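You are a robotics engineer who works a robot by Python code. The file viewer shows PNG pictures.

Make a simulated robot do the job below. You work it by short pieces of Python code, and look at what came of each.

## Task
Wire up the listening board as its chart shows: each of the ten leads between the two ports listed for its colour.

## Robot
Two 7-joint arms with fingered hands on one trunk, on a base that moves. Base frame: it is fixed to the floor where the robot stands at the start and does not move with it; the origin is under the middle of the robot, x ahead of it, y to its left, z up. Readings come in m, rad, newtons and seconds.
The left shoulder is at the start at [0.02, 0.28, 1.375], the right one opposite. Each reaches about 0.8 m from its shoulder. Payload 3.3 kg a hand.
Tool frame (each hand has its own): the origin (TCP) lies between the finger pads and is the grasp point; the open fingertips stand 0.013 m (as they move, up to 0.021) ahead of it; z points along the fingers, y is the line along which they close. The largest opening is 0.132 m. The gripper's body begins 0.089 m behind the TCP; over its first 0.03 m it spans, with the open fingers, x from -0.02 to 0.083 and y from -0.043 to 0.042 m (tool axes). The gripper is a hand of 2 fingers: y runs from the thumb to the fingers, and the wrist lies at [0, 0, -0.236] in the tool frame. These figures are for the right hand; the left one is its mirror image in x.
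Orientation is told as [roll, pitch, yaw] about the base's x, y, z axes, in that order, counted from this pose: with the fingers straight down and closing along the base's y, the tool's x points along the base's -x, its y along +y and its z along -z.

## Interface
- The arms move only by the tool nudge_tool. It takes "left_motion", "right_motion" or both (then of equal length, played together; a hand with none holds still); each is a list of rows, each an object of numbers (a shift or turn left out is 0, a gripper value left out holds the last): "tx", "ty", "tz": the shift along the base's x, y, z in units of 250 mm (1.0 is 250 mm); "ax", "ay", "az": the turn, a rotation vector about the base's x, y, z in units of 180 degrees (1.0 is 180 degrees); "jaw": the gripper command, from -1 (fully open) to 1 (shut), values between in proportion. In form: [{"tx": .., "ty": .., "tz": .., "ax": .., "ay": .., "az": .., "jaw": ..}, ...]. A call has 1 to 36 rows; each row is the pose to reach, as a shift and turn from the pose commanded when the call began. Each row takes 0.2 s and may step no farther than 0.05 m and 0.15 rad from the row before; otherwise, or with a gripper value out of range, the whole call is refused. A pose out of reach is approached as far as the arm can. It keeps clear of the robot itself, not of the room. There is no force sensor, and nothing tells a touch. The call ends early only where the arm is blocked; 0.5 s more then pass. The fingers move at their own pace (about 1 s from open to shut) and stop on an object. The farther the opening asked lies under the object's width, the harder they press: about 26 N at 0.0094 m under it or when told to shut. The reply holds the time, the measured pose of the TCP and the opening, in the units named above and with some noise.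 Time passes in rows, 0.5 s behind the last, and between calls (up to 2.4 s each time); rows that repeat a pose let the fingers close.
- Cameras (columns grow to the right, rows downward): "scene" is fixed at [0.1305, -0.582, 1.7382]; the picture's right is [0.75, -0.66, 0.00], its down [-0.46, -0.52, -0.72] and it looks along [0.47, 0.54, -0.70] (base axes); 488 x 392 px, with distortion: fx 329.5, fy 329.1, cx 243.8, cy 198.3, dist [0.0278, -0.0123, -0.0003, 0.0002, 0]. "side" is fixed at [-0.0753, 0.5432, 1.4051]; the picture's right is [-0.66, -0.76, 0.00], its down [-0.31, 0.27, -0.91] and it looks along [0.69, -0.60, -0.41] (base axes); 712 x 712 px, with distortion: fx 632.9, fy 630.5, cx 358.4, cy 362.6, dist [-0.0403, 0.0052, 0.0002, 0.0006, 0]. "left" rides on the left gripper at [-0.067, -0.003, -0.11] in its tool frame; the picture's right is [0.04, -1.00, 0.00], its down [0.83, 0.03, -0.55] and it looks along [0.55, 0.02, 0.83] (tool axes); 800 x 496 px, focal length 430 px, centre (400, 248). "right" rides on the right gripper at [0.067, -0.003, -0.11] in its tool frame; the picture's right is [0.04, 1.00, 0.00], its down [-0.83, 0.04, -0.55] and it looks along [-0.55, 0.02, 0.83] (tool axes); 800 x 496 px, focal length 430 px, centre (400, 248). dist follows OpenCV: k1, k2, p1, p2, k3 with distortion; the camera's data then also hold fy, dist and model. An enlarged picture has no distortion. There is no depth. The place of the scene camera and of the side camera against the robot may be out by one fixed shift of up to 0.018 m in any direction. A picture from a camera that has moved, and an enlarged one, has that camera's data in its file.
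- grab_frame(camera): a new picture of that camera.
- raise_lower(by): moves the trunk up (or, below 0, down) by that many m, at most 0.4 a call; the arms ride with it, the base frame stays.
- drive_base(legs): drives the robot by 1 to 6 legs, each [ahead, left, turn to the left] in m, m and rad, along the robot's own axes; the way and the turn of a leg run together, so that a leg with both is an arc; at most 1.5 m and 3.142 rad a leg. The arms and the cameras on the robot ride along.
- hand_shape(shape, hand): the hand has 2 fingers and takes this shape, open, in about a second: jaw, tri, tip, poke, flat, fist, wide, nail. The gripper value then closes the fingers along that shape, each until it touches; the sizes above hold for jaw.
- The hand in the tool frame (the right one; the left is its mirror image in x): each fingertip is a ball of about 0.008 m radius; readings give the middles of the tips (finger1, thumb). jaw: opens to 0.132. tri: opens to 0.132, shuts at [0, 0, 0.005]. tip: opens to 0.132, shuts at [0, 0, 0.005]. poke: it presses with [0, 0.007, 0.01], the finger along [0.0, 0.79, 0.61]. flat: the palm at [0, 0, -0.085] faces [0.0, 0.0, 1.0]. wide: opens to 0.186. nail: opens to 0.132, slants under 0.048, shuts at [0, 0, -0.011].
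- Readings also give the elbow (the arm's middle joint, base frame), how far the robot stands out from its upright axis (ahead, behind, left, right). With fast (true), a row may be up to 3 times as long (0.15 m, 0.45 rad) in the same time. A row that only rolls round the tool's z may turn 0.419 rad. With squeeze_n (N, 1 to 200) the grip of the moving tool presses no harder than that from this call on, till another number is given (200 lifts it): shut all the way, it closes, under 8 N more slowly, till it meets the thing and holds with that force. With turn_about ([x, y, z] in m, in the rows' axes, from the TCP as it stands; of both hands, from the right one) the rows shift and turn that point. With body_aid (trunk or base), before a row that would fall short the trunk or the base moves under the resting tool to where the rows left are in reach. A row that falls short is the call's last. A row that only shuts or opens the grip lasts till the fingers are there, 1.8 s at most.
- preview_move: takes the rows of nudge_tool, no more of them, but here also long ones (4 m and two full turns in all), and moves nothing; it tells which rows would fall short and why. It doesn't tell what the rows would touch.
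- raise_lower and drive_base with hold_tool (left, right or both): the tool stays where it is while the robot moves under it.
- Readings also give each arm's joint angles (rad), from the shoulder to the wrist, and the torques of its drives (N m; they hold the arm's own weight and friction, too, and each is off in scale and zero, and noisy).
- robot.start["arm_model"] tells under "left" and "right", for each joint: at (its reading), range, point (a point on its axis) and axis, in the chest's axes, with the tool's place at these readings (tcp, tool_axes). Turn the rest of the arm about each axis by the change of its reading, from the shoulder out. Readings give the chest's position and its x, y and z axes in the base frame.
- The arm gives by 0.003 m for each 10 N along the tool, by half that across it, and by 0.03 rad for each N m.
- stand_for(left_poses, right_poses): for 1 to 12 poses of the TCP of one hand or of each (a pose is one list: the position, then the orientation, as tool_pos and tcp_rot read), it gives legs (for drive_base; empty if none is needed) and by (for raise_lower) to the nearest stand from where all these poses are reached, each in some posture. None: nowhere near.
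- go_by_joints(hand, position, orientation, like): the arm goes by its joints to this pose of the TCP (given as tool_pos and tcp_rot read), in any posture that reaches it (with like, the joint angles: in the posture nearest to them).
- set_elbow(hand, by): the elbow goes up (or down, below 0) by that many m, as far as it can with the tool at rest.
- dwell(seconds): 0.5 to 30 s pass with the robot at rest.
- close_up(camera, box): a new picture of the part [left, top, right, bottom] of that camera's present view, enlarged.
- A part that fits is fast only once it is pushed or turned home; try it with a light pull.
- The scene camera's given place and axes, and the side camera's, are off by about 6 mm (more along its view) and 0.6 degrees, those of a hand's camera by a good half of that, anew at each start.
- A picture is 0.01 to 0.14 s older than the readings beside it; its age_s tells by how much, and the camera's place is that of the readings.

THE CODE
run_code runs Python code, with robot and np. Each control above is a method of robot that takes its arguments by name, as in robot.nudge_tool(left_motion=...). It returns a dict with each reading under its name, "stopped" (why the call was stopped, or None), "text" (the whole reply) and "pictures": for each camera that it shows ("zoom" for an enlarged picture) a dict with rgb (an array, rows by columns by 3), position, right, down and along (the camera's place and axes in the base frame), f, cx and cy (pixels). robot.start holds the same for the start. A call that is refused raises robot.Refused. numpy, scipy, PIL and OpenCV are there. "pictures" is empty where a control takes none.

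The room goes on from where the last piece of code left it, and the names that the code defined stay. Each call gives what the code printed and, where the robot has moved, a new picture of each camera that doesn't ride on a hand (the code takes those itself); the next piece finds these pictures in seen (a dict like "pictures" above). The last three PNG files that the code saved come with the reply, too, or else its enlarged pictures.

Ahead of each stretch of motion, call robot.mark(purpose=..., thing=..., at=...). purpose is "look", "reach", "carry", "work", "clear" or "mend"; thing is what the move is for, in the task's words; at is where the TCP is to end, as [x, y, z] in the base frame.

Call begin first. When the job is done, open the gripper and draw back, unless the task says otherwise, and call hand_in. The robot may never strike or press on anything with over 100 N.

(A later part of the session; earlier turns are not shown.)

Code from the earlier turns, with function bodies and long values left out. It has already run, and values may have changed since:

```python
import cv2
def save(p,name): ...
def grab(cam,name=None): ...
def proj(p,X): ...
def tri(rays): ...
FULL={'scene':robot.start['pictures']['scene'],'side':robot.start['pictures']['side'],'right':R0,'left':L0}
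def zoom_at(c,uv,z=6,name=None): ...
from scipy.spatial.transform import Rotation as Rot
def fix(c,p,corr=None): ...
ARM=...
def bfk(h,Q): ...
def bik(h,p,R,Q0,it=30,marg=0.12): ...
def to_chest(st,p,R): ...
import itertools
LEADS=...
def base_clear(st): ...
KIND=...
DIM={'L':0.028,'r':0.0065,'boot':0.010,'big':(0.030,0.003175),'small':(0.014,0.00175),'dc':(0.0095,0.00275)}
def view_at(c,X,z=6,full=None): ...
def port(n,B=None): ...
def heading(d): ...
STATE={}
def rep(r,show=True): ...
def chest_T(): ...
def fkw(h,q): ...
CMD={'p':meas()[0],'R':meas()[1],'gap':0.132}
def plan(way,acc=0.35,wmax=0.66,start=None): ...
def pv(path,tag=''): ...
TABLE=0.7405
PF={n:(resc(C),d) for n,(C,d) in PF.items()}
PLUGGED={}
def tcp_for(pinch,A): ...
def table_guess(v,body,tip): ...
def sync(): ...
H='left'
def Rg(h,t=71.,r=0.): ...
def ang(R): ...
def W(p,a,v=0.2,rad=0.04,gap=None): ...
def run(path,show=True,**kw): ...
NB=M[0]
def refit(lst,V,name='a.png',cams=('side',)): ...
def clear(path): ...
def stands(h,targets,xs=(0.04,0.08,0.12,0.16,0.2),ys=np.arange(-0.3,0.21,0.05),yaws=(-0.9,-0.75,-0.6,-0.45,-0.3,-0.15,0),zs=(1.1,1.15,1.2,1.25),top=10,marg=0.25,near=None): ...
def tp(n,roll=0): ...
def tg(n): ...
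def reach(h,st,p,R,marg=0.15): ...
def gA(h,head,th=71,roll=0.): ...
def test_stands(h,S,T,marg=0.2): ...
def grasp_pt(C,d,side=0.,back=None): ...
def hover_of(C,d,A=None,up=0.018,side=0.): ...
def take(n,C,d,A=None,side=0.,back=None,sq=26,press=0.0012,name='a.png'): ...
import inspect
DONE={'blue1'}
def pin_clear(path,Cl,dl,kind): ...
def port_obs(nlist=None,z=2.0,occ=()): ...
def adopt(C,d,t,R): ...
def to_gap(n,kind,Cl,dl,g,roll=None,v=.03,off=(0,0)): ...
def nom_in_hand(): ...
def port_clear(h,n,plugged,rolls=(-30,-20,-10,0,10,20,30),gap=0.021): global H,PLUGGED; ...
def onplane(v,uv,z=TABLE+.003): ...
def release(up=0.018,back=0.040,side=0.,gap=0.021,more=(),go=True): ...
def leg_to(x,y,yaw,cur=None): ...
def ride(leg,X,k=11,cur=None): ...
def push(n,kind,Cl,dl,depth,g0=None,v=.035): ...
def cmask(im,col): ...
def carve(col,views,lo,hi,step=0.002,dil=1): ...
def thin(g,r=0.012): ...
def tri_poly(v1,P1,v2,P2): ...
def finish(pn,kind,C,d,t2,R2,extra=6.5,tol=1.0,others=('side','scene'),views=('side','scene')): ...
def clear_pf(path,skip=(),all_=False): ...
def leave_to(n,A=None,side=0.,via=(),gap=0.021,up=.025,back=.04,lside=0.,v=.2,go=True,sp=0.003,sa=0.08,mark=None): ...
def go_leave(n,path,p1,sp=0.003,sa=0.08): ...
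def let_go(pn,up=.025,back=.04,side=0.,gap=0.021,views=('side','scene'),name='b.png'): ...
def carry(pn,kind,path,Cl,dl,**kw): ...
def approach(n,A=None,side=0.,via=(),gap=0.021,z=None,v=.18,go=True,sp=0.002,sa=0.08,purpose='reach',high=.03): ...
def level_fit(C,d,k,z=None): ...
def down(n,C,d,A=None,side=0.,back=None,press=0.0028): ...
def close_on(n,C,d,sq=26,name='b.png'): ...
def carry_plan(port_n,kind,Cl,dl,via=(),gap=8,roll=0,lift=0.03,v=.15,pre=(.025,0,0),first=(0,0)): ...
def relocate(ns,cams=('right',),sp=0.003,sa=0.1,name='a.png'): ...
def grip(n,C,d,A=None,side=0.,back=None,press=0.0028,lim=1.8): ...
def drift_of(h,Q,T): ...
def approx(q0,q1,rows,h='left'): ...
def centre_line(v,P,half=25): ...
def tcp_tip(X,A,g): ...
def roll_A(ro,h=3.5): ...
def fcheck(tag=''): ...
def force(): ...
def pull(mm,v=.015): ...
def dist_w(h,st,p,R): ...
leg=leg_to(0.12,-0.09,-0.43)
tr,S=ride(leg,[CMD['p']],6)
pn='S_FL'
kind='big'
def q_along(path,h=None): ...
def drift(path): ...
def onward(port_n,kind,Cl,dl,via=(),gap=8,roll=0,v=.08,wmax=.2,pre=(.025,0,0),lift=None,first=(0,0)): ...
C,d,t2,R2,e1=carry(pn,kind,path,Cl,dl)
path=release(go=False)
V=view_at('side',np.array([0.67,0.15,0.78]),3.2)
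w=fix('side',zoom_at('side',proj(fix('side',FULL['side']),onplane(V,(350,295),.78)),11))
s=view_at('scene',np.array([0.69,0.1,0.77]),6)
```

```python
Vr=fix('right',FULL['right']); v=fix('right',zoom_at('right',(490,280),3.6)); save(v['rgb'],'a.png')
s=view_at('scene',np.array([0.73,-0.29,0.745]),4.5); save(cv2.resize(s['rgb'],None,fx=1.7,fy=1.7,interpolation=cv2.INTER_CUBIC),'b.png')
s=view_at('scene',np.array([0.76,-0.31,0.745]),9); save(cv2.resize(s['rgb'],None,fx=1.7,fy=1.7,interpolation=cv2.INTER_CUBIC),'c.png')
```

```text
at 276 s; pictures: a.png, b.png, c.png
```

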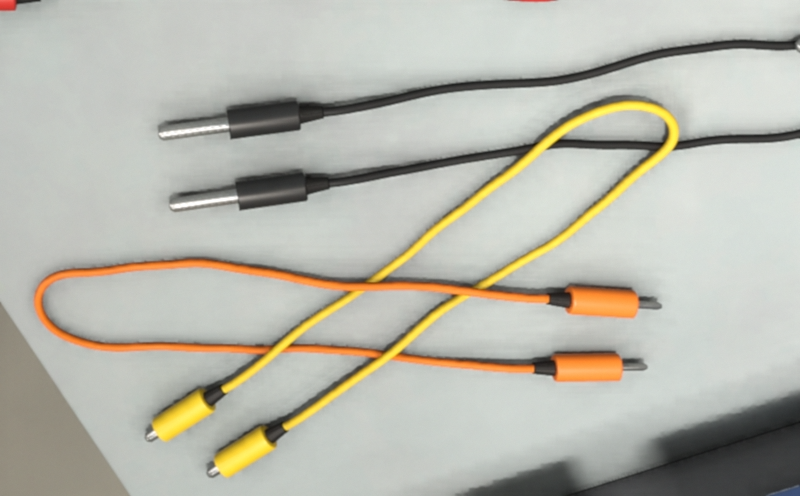

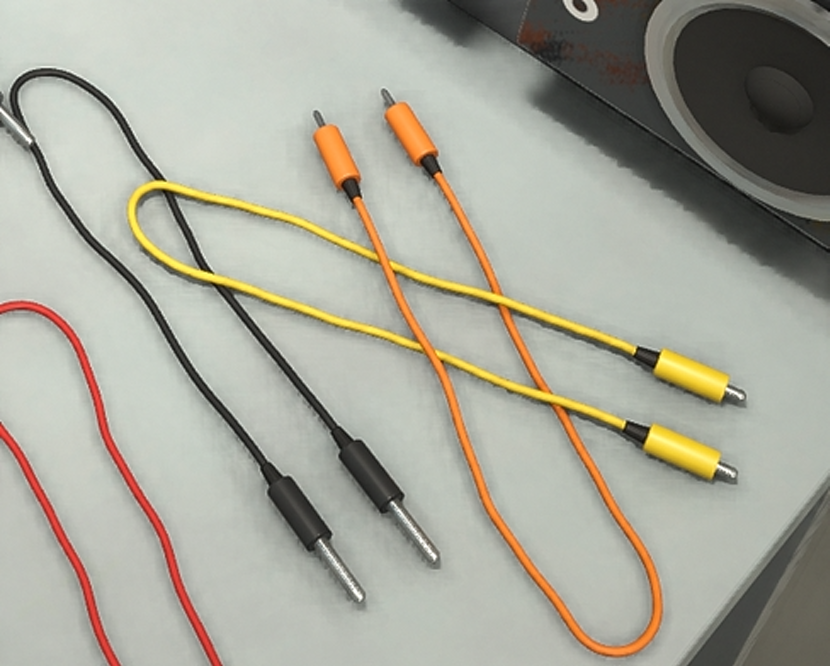

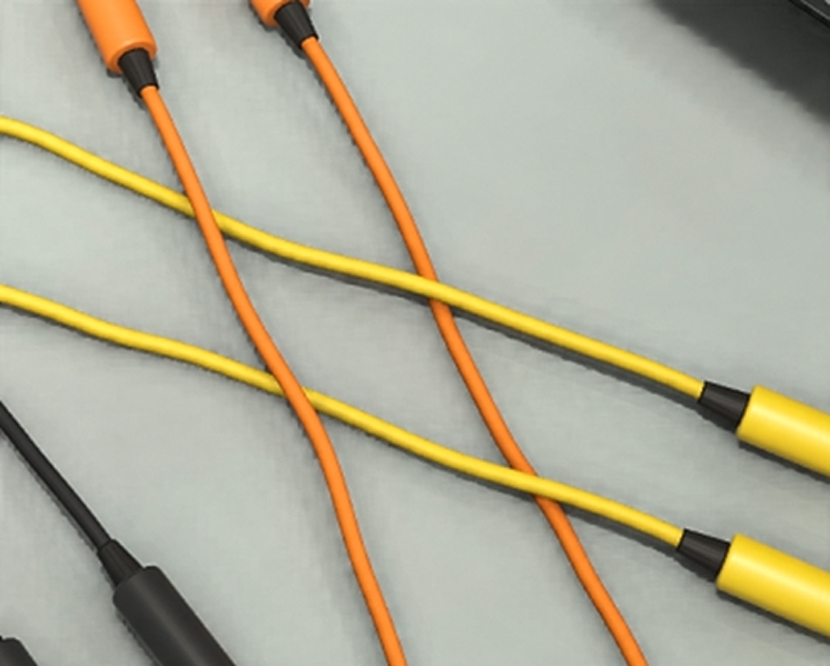

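```python
Vs=fix('side',FULL['side'])
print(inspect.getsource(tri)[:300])
def floor(v,uv,z=0.): return onplane(v,uv,z).round(3)
print('bin pedal',floor(Vr,(294,140),0.03),'leg',floor(Vr,(377,93)),'other table leg',floor(Vr,(217,162)),floor(Vr,(293,277)))
for z in (.3,.4,.5): print(z,floor(Vr,(298,232),z),floor(Vs,(515,508),z))
print('other table corner',floor(Vr,(55,287),.74))
relocate(['orange1','orange2','yellow1','yellow2'],sp=.004); relocate(['black1','black2','red1','red2'],sp=.004,name='b.png')
print(STATE['stands out'])
```

```text
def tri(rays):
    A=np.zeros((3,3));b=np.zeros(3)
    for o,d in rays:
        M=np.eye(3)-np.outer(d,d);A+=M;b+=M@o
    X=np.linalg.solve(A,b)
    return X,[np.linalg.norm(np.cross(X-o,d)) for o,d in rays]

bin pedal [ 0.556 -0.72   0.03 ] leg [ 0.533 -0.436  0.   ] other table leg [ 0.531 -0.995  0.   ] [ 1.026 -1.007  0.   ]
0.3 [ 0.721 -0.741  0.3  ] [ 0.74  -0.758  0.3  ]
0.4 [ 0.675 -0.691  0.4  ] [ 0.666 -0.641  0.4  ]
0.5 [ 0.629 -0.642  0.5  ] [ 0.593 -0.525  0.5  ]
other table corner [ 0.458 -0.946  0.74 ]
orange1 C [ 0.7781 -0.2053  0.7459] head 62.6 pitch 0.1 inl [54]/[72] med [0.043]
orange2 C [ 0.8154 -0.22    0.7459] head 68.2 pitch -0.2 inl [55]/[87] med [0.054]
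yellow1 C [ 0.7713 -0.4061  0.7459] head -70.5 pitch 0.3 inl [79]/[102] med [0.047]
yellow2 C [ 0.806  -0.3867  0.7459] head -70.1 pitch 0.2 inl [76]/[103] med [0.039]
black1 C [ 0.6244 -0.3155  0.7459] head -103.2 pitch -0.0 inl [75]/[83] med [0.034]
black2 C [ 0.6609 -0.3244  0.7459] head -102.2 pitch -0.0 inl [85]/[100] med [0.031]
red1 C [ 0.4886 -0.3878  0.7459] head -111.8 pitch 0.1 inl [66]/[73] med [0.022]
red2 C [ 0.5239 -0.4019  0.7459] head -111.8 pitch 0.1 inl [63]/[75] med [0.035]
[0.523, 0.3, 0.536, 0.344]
at 276 s; pictures: a.png, b.png
```

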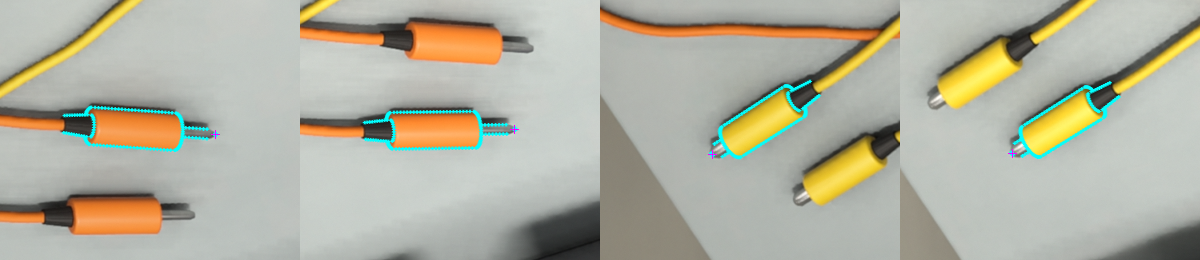

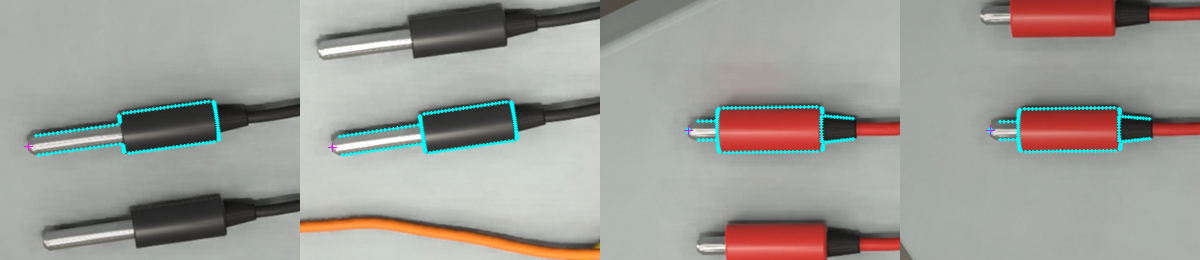

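```python
def best(h,T,xs=(0.08,0.12,0.16,0.2),ys=np.arange(-0.65,-0.09,0.05),yaws=np.arange(-0.75,0.5,0.15),zs=(1.1,1.2),marg=0.25):
    S=np.array(list(itertools.product(xs,ys,yaws,zs))); S=S[base_clear(S)>0.025]; ok=np.ones(len(S),bool)
    for nm,p,hh in T:
        i=np.nonzero(ok)[0]
        if len(i)==0: break
        ok[i]=reach(h,S[i],p,gA(h,*np.atleast_1d(hh)[:1],71,*np.atleast_1d(hh)[1:]),marg)
    return S,ok
res={}
for c in ('orange','yellow','black','red','grey'):
    T=tg(c+'1')+tg(c+'2')+tp(LEADS[c][0])+tp(LEADS[c][1]); S,ok=best('left',T); res[c]=ok; print(c,ok.sum(),S[ok].mean(0).round(2) if ok.any() else None,S[ok].min(0).round(2) if ok.any() else None,S[ok].max(0).round(2) if ok.any() else None)
for cs in (('orange','yellow'),('yellow','black'),('yellow','black','red'),('yellow','black','red','grey'),('red','grey'),('black','red','grey')):
    ok=np.all([res[c] for c in cs],0); print(cs,ok.sum(),S[ok][:12].round(2).tolist())
```

```text
orange 0 None None None
yellow 0 None None None
black 0 None None None
red 65 [ 0.12 -0.35 -0.29  1.14] [ 0.08 -0.55 -0.6   1.1 ] [ 0.2  -0.15  0.    1.2 ]
grey 30 [ 0.11 -0.23 -0.44  1.13] [ 0.08 -0.4  -0.75  1.1 ] [ 0.16 -0.1  -0.15  1.2 ]
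('orange', 'yellow') 0 []
('yellow', 'black') 0 []
('yellow', 'black', 'red') 0 []
('yellow', 'black', 'red', 'grey') 0 []
('red', 'grey') 15 [[0.08, -0.3, -0.6, 1.1], [0.08, -0.3, -0.45, 1.1], [0.08, -0.25, -0.45, 1.1], [0.08, -0.25, -0.3, 1.1], [0.08, -0.2, -0.45, 1.1], [0.08, -0.15, -0.45, 1.1], [0.12, -0.35, -0.3, 1.1], [0.12, -0.3, -0.3, 1.1], [0.12, -0.25, -0.45, 1.2], [0.12, -0.25, -0.3, 1.1], [0.12, -0.25, -0.15, 1.1], [0.12, -0.2, -0.3, 1.1]]
('black', 'red', 'grey') 0 []
at 276 s; pictures: none, as the robot has not moved
```

```python
print(STATE['trunk travel left (down, up)'])
XS=(0.08,0.12,0.16,0.2); YS=np.arange(-0.65,-0.09,0.05); YW=np.arange(-0.75,0.5,0.15); ZS=(1.0,1.1,1.2,1.3)
B3=np.array(list(itertools.product(XS,YS,YW))); B3=B3[base_clear(np.c_[B3,np.zeros(len(B3))])>0.025]
def okz(h,T,B=B3,marg=.22):
    out=np.zeros((len(B),len(ZS)),bool)
    for k,z in enumerate(ZS):
        S=np.c_[B,np.full(len(B),z)]; ok=np.ones(len(S),bool)
        for nm,p,hh in T:
            i=np.nonzero(ok)[0]
            if len(i): ok[i]=reach(h,S[i],p,gA(h,*np.atleast_1d(hh)[:1],71,*np.atleast_1d(hh)[1:]),marg)
        out[:,k]=ok
    return out
RZ={}
for c in ('orange','yellow','black','red','grey'):
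    RZ[c]=okz('left',tg(c+'1')+tg(c+'2'))
    for m in LEADS[c]: RZ[m]=okz('left',[(m,port(m)-0.022*NB,[3.5,0]),(m+'-',port(m)-0.075*NB,[3.5,0])])
    a=RZ[c].any(1); ok=a&RZ[LEADS[c][0]].any(1)&RZ[LEADS[c][1]].any(1); RZ[c+'_']=ok; same=(RZ[c]&RZ[LEADS[c][0]]&RZ[LEADS[c][1]])
    print(c,'pick',a.sum(),'all',ok.sum(),B3[ok].mean(0).round(2) if ok.any() else None,'same z',same.sum(0))
for cs in (('orange','yellow'),('yellow','black'),('yellow','black','red'),('yellow','black','red','grey'),('black','red','grey')):
    ok=np.all([RZ[c+'_'] for c in cs],0); print(cs,ok.sum(),B3[ok][:14].round(2).tolist())
```

```text
[-0.486, 0.274]
orange pick 12 all 8 [ 0.16 -0.61 -0.54] same z [0 0 0 0]
yellow pick 133 all 81 [ 0.13 -0.37 -0.46] same z [4 3 0 0]
black pick 129 all 80 [ 0.13 -0.29 -0.42] same z [6 9 0 0]
red pick 207 all 145 [ 0.13 -0.36 -0.32] same z [38 54 35  2]
grey pick 132 all 56 [ 0.12 -0.25 -0.43] same z [20 38 12  0]
('orange', 'yellow') 3 [[0.12, -0.65, -0.6], [0.16, -0.65, -0.45], [0.2, -0.65, -0.3]]
('yellow', 'black') 51 [[0.08, -0.5, -0.6], [0.08, -0.45, -0.45], [0.08, -0.4, -0.6], [0.08, -0.4, -0.45], [0.08, -0.35, -0.6], [0.08, -0.35, -0.45], [0.08, -0.3, -0.6], [0.08, -0.3, -0.45], [0.08, -0.25, -0.75], [0.08, -0.25, -0.6], [0.08, -0.2, -0.75], [0.08, -0.2, -0.6], [0.08, -0.15, -0.75], [0.08, -0.1, -0.75]]
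('yellow', 'black', 'red') 47 [[0.08, -0.5, -0.6], [0.08, -0.45, -0.45], [0.08, -0.4, -0.6], [0.08, -0.4, -0.45], [0.08, -0.35, -0.6], [0.08, -0.35, -0.45], [0.08, -0.3, -0.6], [0.08, -0.3, -0.45], [0.08, -0.25, -0.75], [0.08, -0.25, -0.6], [0.08, -0.2, -0.75], [0.08, -0.2, -0.6], [0.08, -0.15, -0.75], [0.08, -0.1, -0.75]]
('yellow', 'black', 'red', 'grey') 30 [[0.08, -0.35, -0.6], [0.08, -0.35, -0.45], [0.08, -0.3, -0.6], [0.08, -0.3, -0.45], [0.08, -0.25, -0.75], [0.08, -0.25, -0.6], [0.08, -0.2, -0.75], [0.08, -0.2, -0.6], [0.08, -0.15, -0.75], [0.08, -0.1, -0.75], [0.12, -0.4, -0.45], [0.12, -0.35, -0.6], [0.12, -0.35, -0.45], [0.12, -0.35, -0.3]]
('black', 'red', 'grey') 44 [[0.08, -0.35, -0.6], [0.08, -0.35, -0.45], [0.08, -0.3, -0.6], [0.08, -0.3, -0.45], [0.08, -0.25, -0.75], [0.08, -0.25, -0.6], [0.08, -0.25, -0.45], [0.08, -0.2, -0.75], [0.08, -0.2, -0.6], [0.08, -0.2, -0.45], [0.08, -0.15, -0.75], [0.08, -0.15, -0.6], [0.08, -0.15, -0.45], [0.08, -0.1, -0.75]]
at 276 s; pictures: none, as the robot has not moved
```

```python
def simq(h,st,q,path):
    Q=[np.array(q,float)]; E=[]
    for p,R,g in path:
        pc,Rc=to_chest(np.array(st,float),p,R); q,e=bik(h,pc,Rc,Q[-1][None],marg=0.03); Q.append(q[0]); E.append(e[0])
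    return np.array(Q),max(E)
def dr(h,Q,T): D=drift_of(h,Q,T); sx=1 if h=='left' else -1; return round(float(D@[sx*.945,0,.326]),3),round(float(D@[-sx*.326,0,.945]),3)
st=[0.1038,-0.1968,-0.501,1.2046]; A0=[-115.7,71.6,0]; t=np.array([0.5086,-0.097,0.7494]); s0=dict(p=t,R=Rg(*A0),gap=0)
pth=plan([W(t+[0,0,.03],A0,v=.07,rad=.02),W([0.54,-0.06,0.85],[-96,71,0],v=.17,rad=.05),W([0.61,0.03,0.89],[-42,71,0],v=.17)],start=s0)
Q,e=simq('left',st,[0.72,0.8,-1.45,0.75,-0.9,1.23,1.44],pth); print(Q[-1].round(2),e,dr('left',Q,len(pth)*.2)); print(ARM['left']['rng'])
Vs2=view_at('scene',np.array([0.63,-0.07,TABLE]),6); save(Vs2['rgb'],'b.png')
C0,d0=table_guess(Vr,(632,213),(605,221)); PF['grey2']=(C0,d0); print(C0,heading(d0)); relocate(['grey1','grey2'],cams=('scene',),sp=.005,sa=.15)
```

```text
[-0.83  0.6   0.58  2.06 -0.43  0.08  2.29] 0.0002947656359688582 (0.254, 0.482)
[[-1.15192  2.96706]
 [-0.40143  2.56563]
 [-2.56563  2.56563]
 [ 0.03491  2.51327]
 [-1.46608  1.46608]
 [-2.00713  2.00713]
 [-3.00197  3.00197]]
[ 0.67272364 -0.0579413   0.7459019 ] -91.94451764111356
grey1 C [ 0.5946 -0.0861  0.7459] head -81.1 pitch 0.0 inl [61]/[101] med [0.103]
grey2 C [ 0.6757 -0.0581  0.7459] head -95.5 pitch 0.0 inl [66]/[98] med [0.071]
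at 276 s; pictures: b.png, a.png
```

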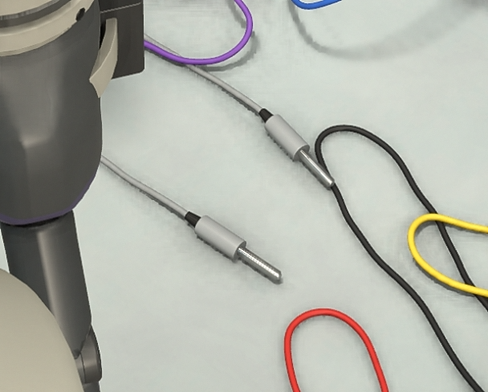

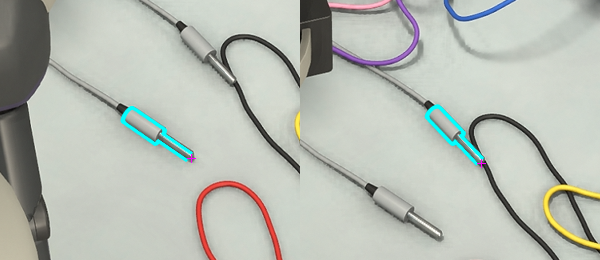

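```python
def lin(p0,A0,p1,A1,k=12): return [(np.array(p0)+(np.array(p1)-p0)*s,Rg(*(np.array(A0,float)+(np.array(A1,float)-A0)*s)),0) for s in np.linspace(0,1,k+1)[1:]]
def ride_pose(st0,st1,p,R):
    Rz=Rot.from_euler('z',st1[2]-st0[2]).as_matrix(); return Rz@(p-[st0[0],st0[1],0])+[st1[0],st1[1],st1[3]-st0[3]],Rz@R
def trial(h,st,jobs,q=None,pose=None,T=8.):
    st0=STATE['robot x, y, heading']+[STATE['chest position'][2]]; q=np.array(STATE[h+'_joint angles']) if q is None else q
    p,R=ride_pose(st0,st,CMD['p'],CMD['R']) if pose is None else pose; A=ang(R); out=[]; worst=0; mg=9; lo,hi=ARM[h]['rng'].T
    for n,m,ro in jobs:
        C,d=PF[n]; Ap=[heading(d),71.5,0]; p1=tcp_for(grasp_pt(C,d),Ap); Q,e=simq(h,st,q,lin(p,A,p1+[0,0,.1],Ap,14)+lin(p1+[0,0,.1],Ap,p1,Ap,3)); worst=max(worst,e); mg=min(mg,np.minimum(Q[3:]-lo,hi-Q[3:]).min())
        Ai=[3.5,71,ro]; pi=port(m)-(.035+DIM[KIND[n[:-1]]][0])*NB+[0,0,.003]; pa=lin(p1,Ap,p1+[0,0,.04],Ap,2)+lin(p1+[0,0,.04],Ap,pi-.025*NB,Ai,18)+lin(pi-.025*NB,Ai,pi,Ai,2)
        Q,e=simq(h,st,Q[-1],pa); worst=max(worst,e); out.append(dr(h,Q,T)); q4=Q[0,3]; Q2,e=simq(h,st,Q[-1],lin(pi,Ai,pi+.045*NB,Ai,2)); worst=max(worst,e); mg=min(mg,np.minimum(Q-lo,hi-Q).min()); q=Q[-1]; p,A=pi,Ai; out[-1]+=(round(q4,2),)
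    return round(worst*1000,1),round(mg,2),out
jobs=[('grey1','A_FR',0),('grey2','S_FR',0)]
for st in ([0.115,-0.09,-0.44,1.2],[0.12,-0.25,-0.45,1.2],[0.12,-0.25,-0.45,1.13],[0.12,-0.32,-0.45,1.13],[0.12,-0.22,-0.6,1.15],[0.16,-0.25,-0.6,1.15],[0.12,-0.32,-0.6,1.13],[0.16,-0.3,-0.45,1.2],[0.08,-0.25,-0.6,1.1],[0.16,-0.2,-0.75,1.2]):
    print(st,trial('left',st,jobs))
```

```text
[0.115, -0.09, -0.44, 1.2] (np.float64(21.5), np.float64(0.03), [(0.233, 0.052, np.float64(0.91)), (0.116, 0.266, np.float64(0.35))])
[0.12, -0.25, -0.45, 1.2] (np.float64(40.3), np.float64(0.03), [(0.03, 0.296, np.float64(0.6)), (0.266, 0.075, np.float64(0.35))])
[0.12, -0.25, -0.45, 1.13] (np.float64(5.4), np.float64(0.03), [(-0.027, 0.203, np.float64(1.2)), (0.198, 0.186, np.float64(0.35))])
[0.12, -0.32, -0.45, 1.13] (np.float64(27.1), np.float64(0.03), [(-0.006, 0.245, np.float64(0.95)), (0.303, 0.127, np.float64(0.35))])
[0.12, -0.22, -0.6, 1.15] (np.float64(0.5), np.float64(0.03), [(-0.029, 0.191, np.float64(1.29)), (-0.12, 0.963, np.float64(0.42))])
[0.16, -0.25, -0.6, 1.15] (np.float64(12.6), np.float64(0.03), [(-0.044, 0.194, np.float64(1.38)), (-0.217, 0.633, np.float64(0.8))])
[0.12, -0.32, -0.6, 1.13] (np.float64(14.1), np.float64(0.03), [(-0.021, 0.206, np.float64(1.06)), (0.432, 0.254, np.float64(0.35))])
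[0.16, -0.3, -0.45, 1.2] (np.float64(30.7), np.float64(0.03), [(0.027, 0.291, np.float64(0.71)), (-0.137, 0.307, np.float64(0.35))])
[0.08, -0.25, -0.6, 1.1] (np.float64(10.2), np.float64(0.03), [(-0.06, 0.201, np.float64(1.27)), (0.178, 0.477, np.float64(0.35))])
[0.16, -0.2, -0.75, 1.2] (np.float64(0.5), np.float64(0.03), [(0.002, 0.178, np.float64(1.27)), (0.052, 0.446, np.float64(0.74))])
at 276 s; pictures: none, as the robot has not moved
```

```python
def simqN(h,S,Q0,path):
    Q=[np.array(Q0,float)]; E=np.zeros(len(S))
    for p,R,g in path:
        pc,Rc=to_chest(S,p,R); q,e=bik(h,pc,Rc,Q[-1],marg=0.03,it=12); Q.append(q); E=np.maximum(E,e)
    return np.array(Q),E
def driftN(h,Q,T):
    from scipy.ndimage import gaussian_filter1d
    K,N,_=Q.shape; dt=T/(K-1); q=gaussian_filter1d(Q,.7,axis=0,mode='nearest'); qd=np.gradient(q,dt,axis=0).reshape(-1,7); q=q.reshape(-1,7); e=.02
    x,Tt,_,_=bfk(h,q); a=(bfk(h,q+e*qd)[0]-2*x+bfk(h,q-e*qd)[0])/e**2; D=-np.einsum('ni,nij->nj',a,Tt).reshape(K,N,3).sum(0)*dt; sx=1 if h=='left' else -1
    return np.c_[D@[sx*.945,0,.326],D@[-sx*.326,0,.945]]
def trials(h,S,jobs,q0,pose0,T=8.,top=8,near=None,PH={}):
    """pose0: function of a stand giving the start (p,A)"""
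    S=np.array(S,float); N=len(S); lo,hi=ARM[h]['rng'].T; E=np.zeros(N); MG=np.full(N,9.); DR=[]; Q=np.tile(q0,(N,1)); first=True; EL=np.full(N,9.)
    for n,m,ro in jobs:
        C,d=PF[n]; Ap=np.array([PH.get(n,heading(d)),71.5,0]); p1=tcp_for(grasp_pt(C,d),Ap)
        if first:
            x,Tt,_,_=bfk(h,Q); Rz=Rot.from_euler('z',S[:,2:3]).as_matrix(); P0=np.einsum('nij,nj->ni',Rz,x)+S[:,[0,1,3]]; A0=np.array([ang(r) for r in Rz@Tt]); first=False
            for s in np.linspace(0,1,15)[1:]:
                P=P0+(p1+[0,0,.1]-P0)*s; Rr=np.array([Rg(*a) for a in A0+(Ap-A0)*s]); Q,e=bik(h,np.einsum('nji,nj->ni',Rz,P-S[:,[0,1,3]]),Rz.transpose(0,2,1)@Rr,Q,marg=.03,it=12); E=np.maximum(E,e*.3)
        else: QQ,e=simqN(h,S,Q,lin(p,A,p-.04*NB,A,2)+lin(p-.04*NB,A,p1+[0,0,.1],Ap,14)); Q=QQ[-1]; E=np.maximum(E,e)
        QQ,e=simqN(h,S,Q,lin(p1+[0,0,.1],Ap,p1,Ap,3)); Q=QQ[-1]; E=np.maximum(E,e); MG=np.minimum(MG,np.minimum(Q-lo-[0,0,0,.45,0,0,0],hi-Q).min(1))
        Ai=np.array([3.5,71,ro]); pi=port(m)-(.035+DIM[KIND[n[:-1]]][0])*NB+[0,0,.003]
        QQ,e=simqN(h,S,Q,lin(p1,Ap,p1+[0,0,.04],Ap,2)+lin(p1+[0,0,.04],Ap,pi-.025*NB,Ai,18)+lin(pi-.025*NB,Ai,pi,Ai,2)); E=np.maximum(E,e); DR.append(driftN(h,QQ,T)); Q=QQ[-1]
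        EL=np.minimum(EL,(bfk(h,QQ.reshape(-1,7))[2][:,3,2].reshape(len(QQ),N)+S[:,3]).min(0))
        QQ,e=simqN(h,S,Q,lin(pi,Ai,pi+(.015+DIM[KIND[n[:-1]]][0])*NB,Ai,2)); E=np.maximum(E,e); MG=np.minimum(MG,np.minimum(QQ-lo-[0,0,0,.45,0,0,0],hi-QQ).min((0,2))); p,A=pi,Ai
    DR=np.array(DR); cost=E*100+np.maximum(0,.25-MG)*1.5+np.maximum(DR[...,0],-DR[...,0]*.3).max(0)+.15*DR[...,1].max(0)+np.maximum(0,.85-EL)*5
    if near is not None: cost+=.15*np.linalg.norm((S-near)*[1,1,.35,1],axis=1)
    for i in np.argsort(cost)[:top]: print(S[i].round(2),'err',round(E[i]*1000,1),'marg',round(MG[i],2),'elbow z',round(EL[i],2),DR[:,i].round(2).tolist())
def grid(xs,ys,yw,zs):
    S=np.array(list(itertools.product(xs,ys,yw,zs))); return S[base_clear(S)>0.025]
S=grid((.08,.12,.16,.2),np.arange(-.35,-.04,.05),(-.9,-.75,-.6,-.45,-.3),(1.1,1.15,1.2)); cur=np.array(STATE['robot x, y, heading']+[1.2]); q0=np.array(STATE['left_joint angles'])
for jobs in ([('grey1','A_FR',0),('grey2','S_FR',0)],[('grey2','A_FR',0),('grey1','S_FR',0)]):
    print(jobs); trials('left',S,jobs,q0,None,near=cur,PH={'grey2':-88},top=6)
```

```text
[('grey1', 'A_FR', 0), ('grey2', 'S_FR', 0)]
[ 0.08 -0.1  -0.9   1.15] err 0.5 marg 0.09 elbow z 0.86 [[-0.03, 0.18], [-0.04, 0.37]]
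[ 0.16 -0.2  -0.9   1.2 ] err 0.5 marg 0.08 elbow z 0.92 [[0.01, 0.13], [0.0, 0.3]]
[ 0.08 -0.05 -0.9   1.15] err 0.5 marg 0.08 elbow z 0.86 [[-0.02, 0.18], [0.0, 0.35]]
[ 0.08 -0.15 -0.9   1.15] err 0.5 marg 0.09 elbow z 0.86 [[-0.04, 0.17], [-0.07, 0.4]]
[ 0.12 -0.15 -0.9   1.15] err 0.5 marg 0.08 elbow z 0.86 [[-0.04, 0.17], [-0.08, 0.31]]
[ 0.08 -0.15 -0.75  1.15] err 0.5 marg 0.08 elbow z 0.86 [[-0.02, 0.17], [-0.02, 0.52]]
[('grey2', 'A_FR', 0), ('grey1', 'S_FR', 0)]
[ 0.08 -0.05 -0.9   1.15] err 0.5 marg 0.08 elbow z 0.86 [[0.02, 0.25], [-0.03, 0.25]]
[ 0.08 -0.1  -0.9   1.15] err 0.5 marg 0.08 elbow z 0.86 [[0.02, 0.29], [-0.06, 0.25]]
[ 0.08 -0.15 -0.9   1.15] err 0.5 marg 0.08 elbow z 0.86 [[0.02, 0.37], [-0.09, 0.27]]
[ 0.12 -0.2  -0.75  1.15] err 0.5 marg 0.08 elbow z 0.86 [[0.01, 0.39], [-0.09, 0.26]]
[ 0.12 -0.15 -0.9   1.15] err 0.7 marg 0.08 elbow z 0.86 [[-0.01, 0.26], [-0.1, 0.26]]
[ 0.08 -0.2  -0.9   1.15] err 0.5 marg 0.09 elbow z 0.86 [[0.04, 0.38], [-0.14, 0.3]]
at 276 s; pictures: none, as the robot has not moved
```

```python
def detail(h,st,jobs,q,PH={},pose=None):
    st=np.array(st,float)
    if pose is None:
        x,Tt,_,_=bfk(h,np.array([q])); Rz=Rot.from_euler('z',st[2]).as_matrix(); p=Rz@x[0]+st[[0,1,3]]; A=ang(Rz@Tt[0]); print('start',p.round(3),A.round())
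    for n,m,ro in jobs:
        C,d=PF[n]; Ap=np.array([PH.get(n,heading(d)),71.5,0]); p1=tcp_for(grasp_pt(C,d),Ap); Q,e=simq(h,st,q,lin(p,A,p1+[0,0,.1],Ap,14)+lin(p1+[0,0,.1],Ap,p1,Ap,3)); print(' ',n,Q[-1].round(2),round(e*1000,1))
        Ai=np.array([3.5,71,ro]); pi=port(m)-(.035+DIM[KIND[n[:-1]]][0])*NB+[0,0,.003]; Q,e=simq(h,st,Q[-1],lin(p1,Ap,p1+[0,0,.04],Ap,2)+lin(p1+[0,0,.04],Ap,pi-.025*NB,Ai,18)+lin(pi-.025*NB,Ai,pi,Ai,2)); q=Q[-1]
        print(' ',m,q.round(2),round(e*1000,1),dr(h,Q,8.),'in',simq(h,st,q,lin(pi,Ai,pi+.04*NB,Ai,2))[0][-1].round(2)); p,A=pi,Ai
jobs=[('grey1','A_FR',0),('grey2','S_FR',0)]
for st in ([0.16,-0.2,-0.9,1.2],[0.16,-0.2,-0.75,1.2],[0.14,-0.2,-0.75,1.17]): print(st,base_clear(np.array([st])).round(3)); detail('left',st,jobs,q0,{'grey2':-88})
```

```text
[0.16, -0.2, -0.9, 1.2] [0.098]
start [ 0.854 -0.271  1.05 ] [-17.  72.  -1.]
  grey1 [-0.85  0.51  0.5   1.38 -0.88  0.75  1.52] 0.4
  A_FR [-0.09 -0.31  0.29  1.92  0.72 -0.3   1.23] 0.5 (0.009, 0.141) in [ 0.   -0.22  0.35  1.82  0.68 -0.35  1.28]
  grey2 [-0.64  0.94  0.01  0.97 -0.49  1.17  1.81] 0.4
  S_FR [ 0.41 -0.32 -0.02  2.07  1.37 -0.39  0.53] 0.3 (-0.024, 0.324) in [ 0.48 -0.23  0.06  1.95  1.32 -0.49  0.61]
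[0.16, -0.2, -0.75, 1.2] [0.115]
start [ 0.857 -0.166  1.05 ] [-9. 72. -1.]
  grey1 [-0.57  0.51  0.55  1.31 -1.18  0.53  1.41] 0.5
  A_FR [ 0.01 -0.32  0.18  1.78  0.71 -0.26  1.2 ] 0.5 (0.006, 0.167) in [ 0.12 -0.25  0.24  1.67  0.68 -0.3   1.25]
  grey2 [-0.27  1.   -0.3   0.92 -0.56  1.12  1.8 ] 0.3
  S_FR [ 0.48 -0.33 -0.17  1.85  1.38 -0.42  0.67] 0.5 (0.03, 0.337) in [ 0.55 -0.26 -0.09  1.73  1.3  -0.49  0.76]
[0.14, -0.2, -0.75, 1.17] [0.13]
start [ 0.837 -0.166  1.02 ] [-9. 72. -1.]
  grey1 [-0.51  0.47  0.74  1.36 -1.36  0.4   1.45] 0.5
  A_FR [ 0.09 -0.32  0.21  1.83  0.73 -0.35  1.11] 0.5 (-0.029, 0.189) in [ 0.19 -0.24  0.27  1.71  0.69 -0.38  1.16]
  grey2 [-0.31  1.06 -0.18  0.99 -0.63  1.09  1.83] 0.3
  S_FR [ 0.6  -0.33 -0.1   1.82  1.39 -0.45  0.58] 0.3 (-0.067, 0.39) in [ 0.66 -0.25 -0.03  1.69  1.3  -0.52  0.68]
at 276 s; pictures: none, as the robot has not moved
```

```python
st1=np.array([0.17,-0.235,-0.8,1.205]); st0=np.array(STATE['robot x, y, heading']+[1.205]); detail('left',st1,jobs,q0,{'grey2':-88})
pp,Rp=ride_pose(st1,st0,np.array([0.59,-0.065,0.92]),Rg(-81,71,0)); print(pp,ang(Rp)); t,R=sync()
path=plan([W([0.70,0.17,1.04],[-3,71,0],v=.2,rad=.05),W(pp,ang(Rp),v=.22)]); print(clear(path)); assert pv(path)
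leg=leg_to(*st1[:3]); tr,S_=ride(leg,[pp],6); print(tr[:,0].round(3),base_clear(S_).round(3))
robot.mark(purpose='reach',thing='grey lead, first plug',at=[0.593,-0.075,0.749]); run(path)
rep(robot.drive_base(legs=[leg])); print(STATE['robot x, y, heading']); t,R=sync(); print(t,ang(R))
for c in ('side','scene'): FULL[c]=grab(c)
save(FULL['left']['rgb'],'a.png')
```

```text
start [ 0.868 -0.236  1.055] [-12.  72.  -1.]
  grey1 [-0.73  0.58  0.48  1.24 -1.06  0.76  1.39] 0.5
  A_FR [-0.12 -0.32  0.27  1.92  0.62 -0.3   1.25] 0.5 (0.011, 0.16) in [-0.02 -0.23  0.33  1.81  0.6  -0.35  1.29]
  grey2 [-0.43  1.   -0.27  0.85 -0.44  1.27  1.83] 0.4
  S_FR [ 0.36 -0.32 -0.1   2.09  1.36 -0.44  0.54] 0.5 (0.003, 0.344) in [ 0.44 -0.24 -0.01  1.97  1.3  -0.53  0.63]
[0.44737527 0.2181234  0.92      ] [-60.25892782  71.           0.        ]
{'board': (49.3, 'T0', 0), 'table': (170.9, 'T0', 11), 'plugs': (25.8, 'T0', 'S_FL', 0)}
 12 left hand would fall short: row 3, 5, 6, 7 (row 3: the arm can't take that pose from this posture; short by 0.018 m and 0.052 rad; another posture of the arm reaches the last pose; with body_aid the robot looks for a place from which the rows are in reach)
Traceback (most recent call last):
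  File "code201", line 3, in <module>
    path=plan([W([0.70,0.17,1.04],[-3,71,0],v=.2,rad=.05),W(pp,ang(Rp),v=.22)]); print(clear(path)); assert pv(path)
                                                                                                            ~~^^^^^^
AssertionError
at 276 s; pictures: scene, side
```

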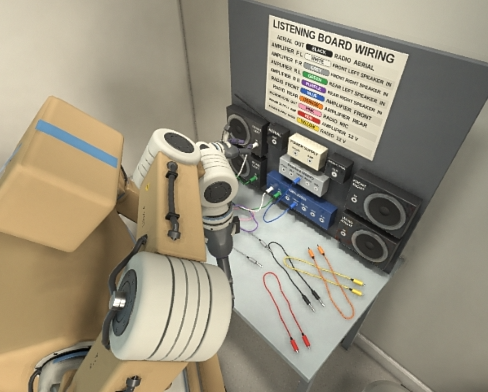

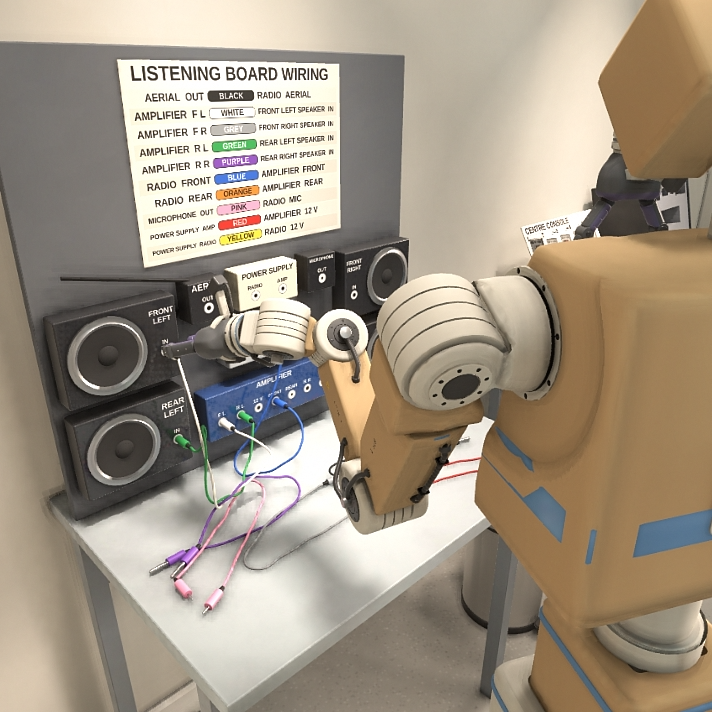

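```python
def ik_here(p,R,seed,h=None,marg=.1):
    h=h or H; c,Rc=chest_T(); q,e=bik(h,((np.array(p)-c)@Rc)[None],(Rc.T@R)[None],np.array([seed],float),marg=marg); return q[0],e[0]
def jway(qa,qb,k=4,v=.22,h0=None):
    out=[]; h0=ang(CMD['R'])[0] if h0 is None else h0
    for s in np.linspace(0,1,k+1)[1:]:
        x,T,P,A=fkw(H,np.array(qa)+(np.array(qb)-qa)*s); a=ang(T); a[0]=h0+(a[0]-h0+180)%360-180; h0=a[0]; out.append(W(x,a,v=v,rad=.05))
    return out
q1,e=ik_here(pp,Rp,[-0.73,0.58,0.48,1.6,-1.06,0.5,1.39]); print(q1.round(2),e)
pa=CMD['p']-.02*NB; qa,e=ik_here(pa,CMD['R'],q0)
way=[W(pa,ang(CMD['R']),v=.12,rad=.015)]+jway(qa,q1); print([(w['p'].round(2),w['a'].round()) for w in way])
path=plan(way); print(clear(path),q_along(path)[-1].round(2)); pv(path)
```

```text
[-1.04  0.41  1.12  1.99 -1.18  0.67  1.92] 0.00010089233338135823
[(array([0.75, 0.16, 1.04]), array([ 9., 70.,  1.])), (array([0.74, 0.29, 1.04]), array([25., 88., 24.])), (array([0.72, 0.29, 1.04]), array([ 14., 103.,  40.])), (array([0.62, 0.23, 0.96]), array([-30.,  87.,  38.])), (array([0.45, 0.22, 0.92]), array([-60.,  71.,   0.]))]
{'board': (49.8, 'T0', 0), 'table': (170.9, 'T0', 19), 'plugs': (26.8, 'T0', 'S_FL', 0)} [-1.12  0.44  1.07  2.   -1.05  0.7   1.95]
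 20 every row is in reach
at 276 s; pictures: scene, side
```

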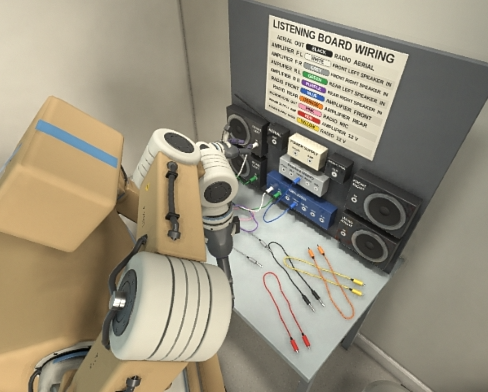

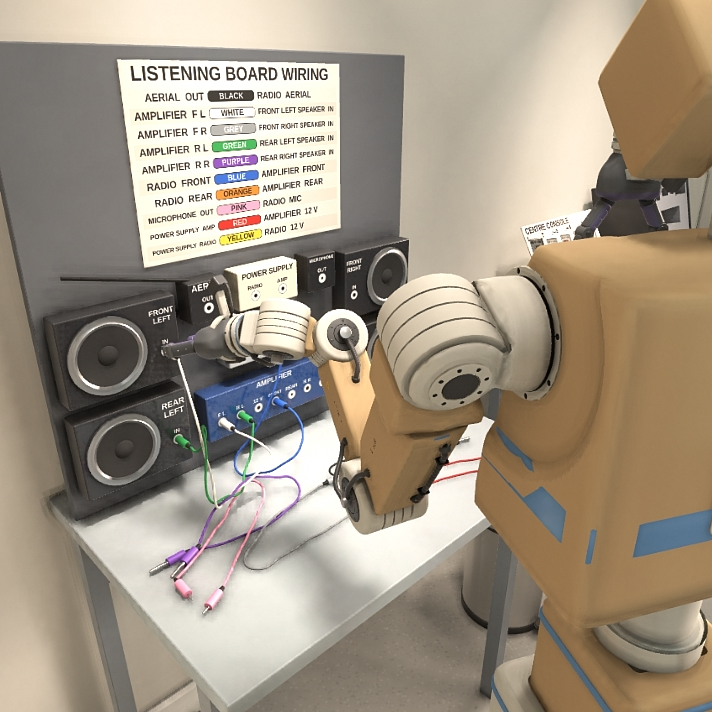

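```python
pp,Rp=ride_pose(st1,st0,np.array([0.62,-0.07,0.885]),Rg(-75,71,0)); print(pp,ang(Rp))
for mid in ([0.70,0.185,0.97],[0.71,0.19,0.95]):
    path=plan([W([0.745,0.163,1.03],[3,71,0],v=.15,rad=.02),W(mid,[-12,71,0],v=.2,rad=.05),W([0.60,0.215,0.895],[-34,71,0],v=.22,rad=.05),W(pp,ang(Rp),v=.22)]); print(clear(path),q_along(path)[[4,7,10,-1]].round(2))
    if pv(path): break
```

```text
[0.4772017  0.22407181 0.885     ] [-54.25892782  71.           0.        ]
{'board': (48.4, 'T0', 0), 'table': (135.9, 'T0', 11), 'plugs': (23.7, 'T0', 'S_FL', 0)} [[-0.09  0.2   0.8   2.29 -0.9  -0.82  2.36]
 [-0.48  0.24  1.04  2.09 -1.07 -0.06  2.22]
 [-0.76  0.32  1.13  1.91 -1.27  0.42  1.94]
 [-0.82  0.34  1.12  1.86 -1.32  0.51  1.85]]
 12 every row is in reach
at 276 s; pictures: scene, side
```

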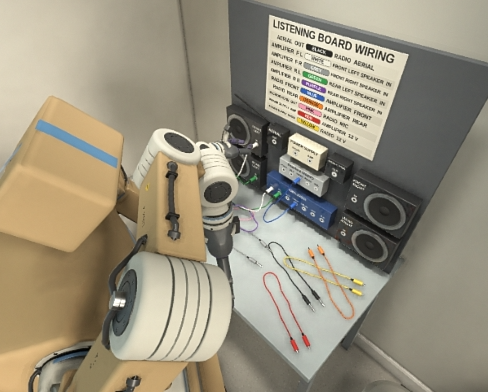

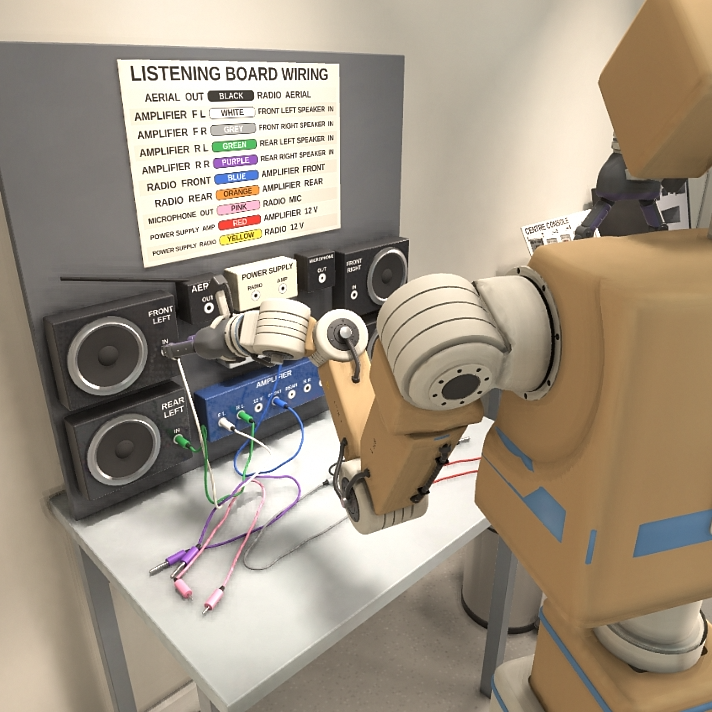

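```python
path=plan([W([0.745,0.163,1.03],[3,71,0],v=.07,rad=.02),W(mid,[-12,71,0],v=.09,rad=.05),W([0.60,0.215,0.895],[-34,71,0],v=.2,rad=.05),W(pp,ang(Rp),v=.22)]); assert pv(path)
leg=leg_to(*st1[:3]); tr,S_=ride(leg,[pp],6); print(tr[:,0].round(3),base_clear(S_).round(3))
robot.mark(purpose='reach',thing='grey lead, first plug',at=[0.593,-0.075,0.749]); run(path)
rep(robot.drive_base(legs=[leg])); print(STATE['robot x, y, heading']); t,R=sync(); print(t,ang(R))
for c in ('side','scene'): FULL[c]=grab(c)
save(FULL['left']['rgb'],'a.png')
```

```text
15 every row is in reach
[[ 0.477  0.224  0.885]
 [ 0.514  0.17   0.885]
 [ 0.547  0.113  0.885]
 [ 0.576  0.054  0.885]
 [ 0.6   -0.007  0.885]
 [ 0.62  -0.07   0.885]] [0.185 0.168 0.154 0.141 0.112 0.079]
t 279.4 rows 15 at [0.474  0.2249 0.8864] [-53.7  70.9  -0.4] err [-3.2  0.8  1.4] gap 0.0205 q [-0.92  0.36  1.07  1.89 -1.18  0.56  1.88]
t 281.3 stop None L [0.6197, -0.0663, 0.8852] [-0.022, -1.238, -1.284] gap 0.0205 q [-0.915, 0.361, 1.068, 1.894, -1.185, 0.559, 1.885]
[0.1742, -0.2342, -0.802]
[ 0.6204366  -0.06699822  0.88474061] [-74.81815973  70.86752935  -0.42307032]
at 281 s; pictures: scene, side, a.png
```

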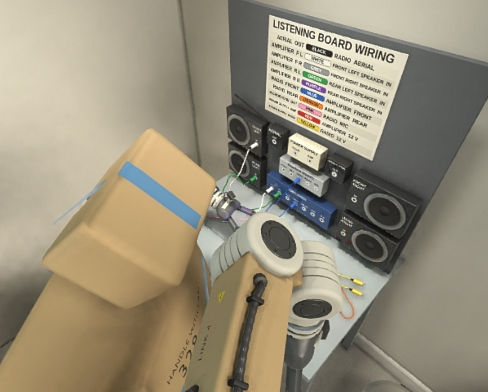

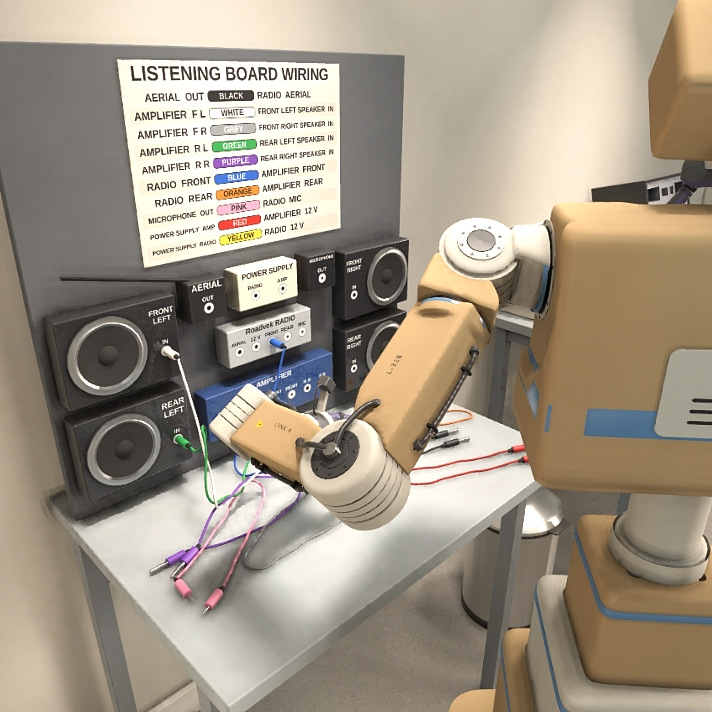

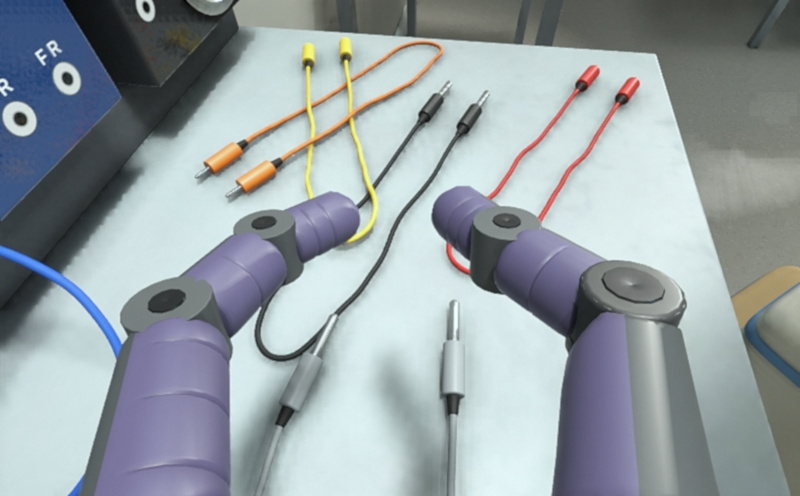

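```python
Vh=fix(H,FULL['left']); refit([('grey2',(303,383),(335,315)),('grey1',(454,370),(454,302))],Vh,cams=('left',))
n='grey2'; C,d=PF[n]
for hh in (-95,-91,-87):
    A=[hh,71.5,0]; p1=tcp_for(grasp_pt(C,d),A); pa=plan([W(p1+[0,0,.05],A,v=.15),W(p1,A,v=.08)]); Q=q_along(pa); print(hh,Q[-1].round(2),fkw(H,Q[-1])[2][3:6].round(3).tolist(),clear(pa),clear_pf(pa,[n]))
for uv in [(268,352),(285,358),(305,348),(258,325)]: print(onplane(Vh,uv,TABLE+.002).round(3))
```

```text
grey2 C [ 0.6779 -0.0566  0.7459] head -95.3 pitch 0.4 inl [94]/[105] med [0.027] off face 0.169
grey1 C [ 0.5971 -0.0843  0.7459] head -80.3 pitch -0.2 inl [86]/[92] med [0.021] off face 0.251
-95 [-0.09  1.03 -0.66  0.6  -0.59  1.46  1.65] [[0.564, 0.113, 1.039], [0.692, 0.163, 0.894], [0.699, 0.177, 0.825]] {'board': (74.2, 'wrist', 5), 'table': (0.3, 'T0', 7), 'plugs': (37.9, 'wrist', 'S_RL', 5)} [(23.6, 'wrist', 'purple1', 7), (39.7, 'wrist', 'purple2', 7)]
-91 [-0.2   1.02 -0.45  0.66 -0.74  1.37  1.55] [[0.554, 0.124, 1.04], [0.684, 0.169, 0.895], [0.683, 0.178, 0.825]] {'board': (90.0, 'wrist', 5), 'table': (0.3, 'T0', 7), 'plugs': (53.7, 'wrist', 'S_RL', 5)} [(21.6, 'wrist', 'purple1', 7), (36.2, 'wrist', 'purple2', 7)]
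-87 [-0.3   0.98 -0.23  0.71 -0.87  1.27  1.46] [[0.54, 0.134, 1.037], [0.674, 0.177, 0.895], [0.667, 0.178, 0.825]] {'board': (106.0, 'wrist', 5), 'table': (0.3, 'T0', 7), 'plugs': (69.5, 'wrist', 'S_RL', 5)} [(22.0, 'wrist', 'purple1', 7), (35.8, 'wrist', 'purple2', 7)]
[ 0.706 -0.07   0.741]
[ 0.695 -0.069  0.741]
[ 0.686 -0.078  0.741]
[ 0.72  -0.085  0.741]
at 281 s; pictures: a.png
```

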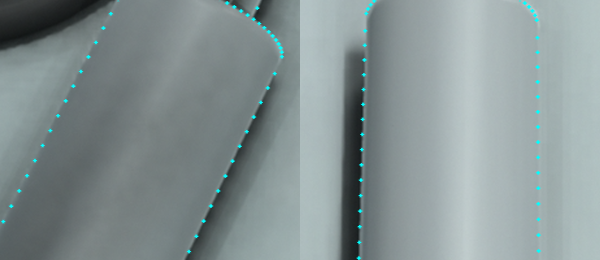

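```python
C,d=approach(n,A=[-90,71.5,0],via=[W([0.645,-0.05,0.80],[-84,71.5,0],v=.12,rad=.03)],high=.012,v=.08); save(FULL['left']['rgb'],'b.png')
```

```text
{'board': (93.7, 'wrist', 7), 'table': (18.3, 'T0', 8), 'plugs': (58.5, 'wrist', 'S_RL', 8)} [(21.4, 'wrist', 'purple1', 9), (35.8, 'wrist', 'purple2', 9)]
 10 every row is in reach
t 284.1 rows 9 at [ 0.6778 -0.0401  0.7679] [-89.9  71.6   0.1] err [-1.3  0.7  0.5] gap 0.0205 q [-0.37  1.03 -0.18  0.77 -0.92  1.28  1.43]
grey2 C [ 0.6777 -0.0572  0.7459] head -95.1 pitch 0.8 inl [75]/[89] med [0.059]
 pic [ 0.6786 -0.0408  0.7674] [-89.9  71.6   0.1] err [-0.5 -0.   0. ] tips [[18.6, 5.1], [-19.9, 4.5]]
at 284 s; pictures: scene, side, a.png, b.png
```

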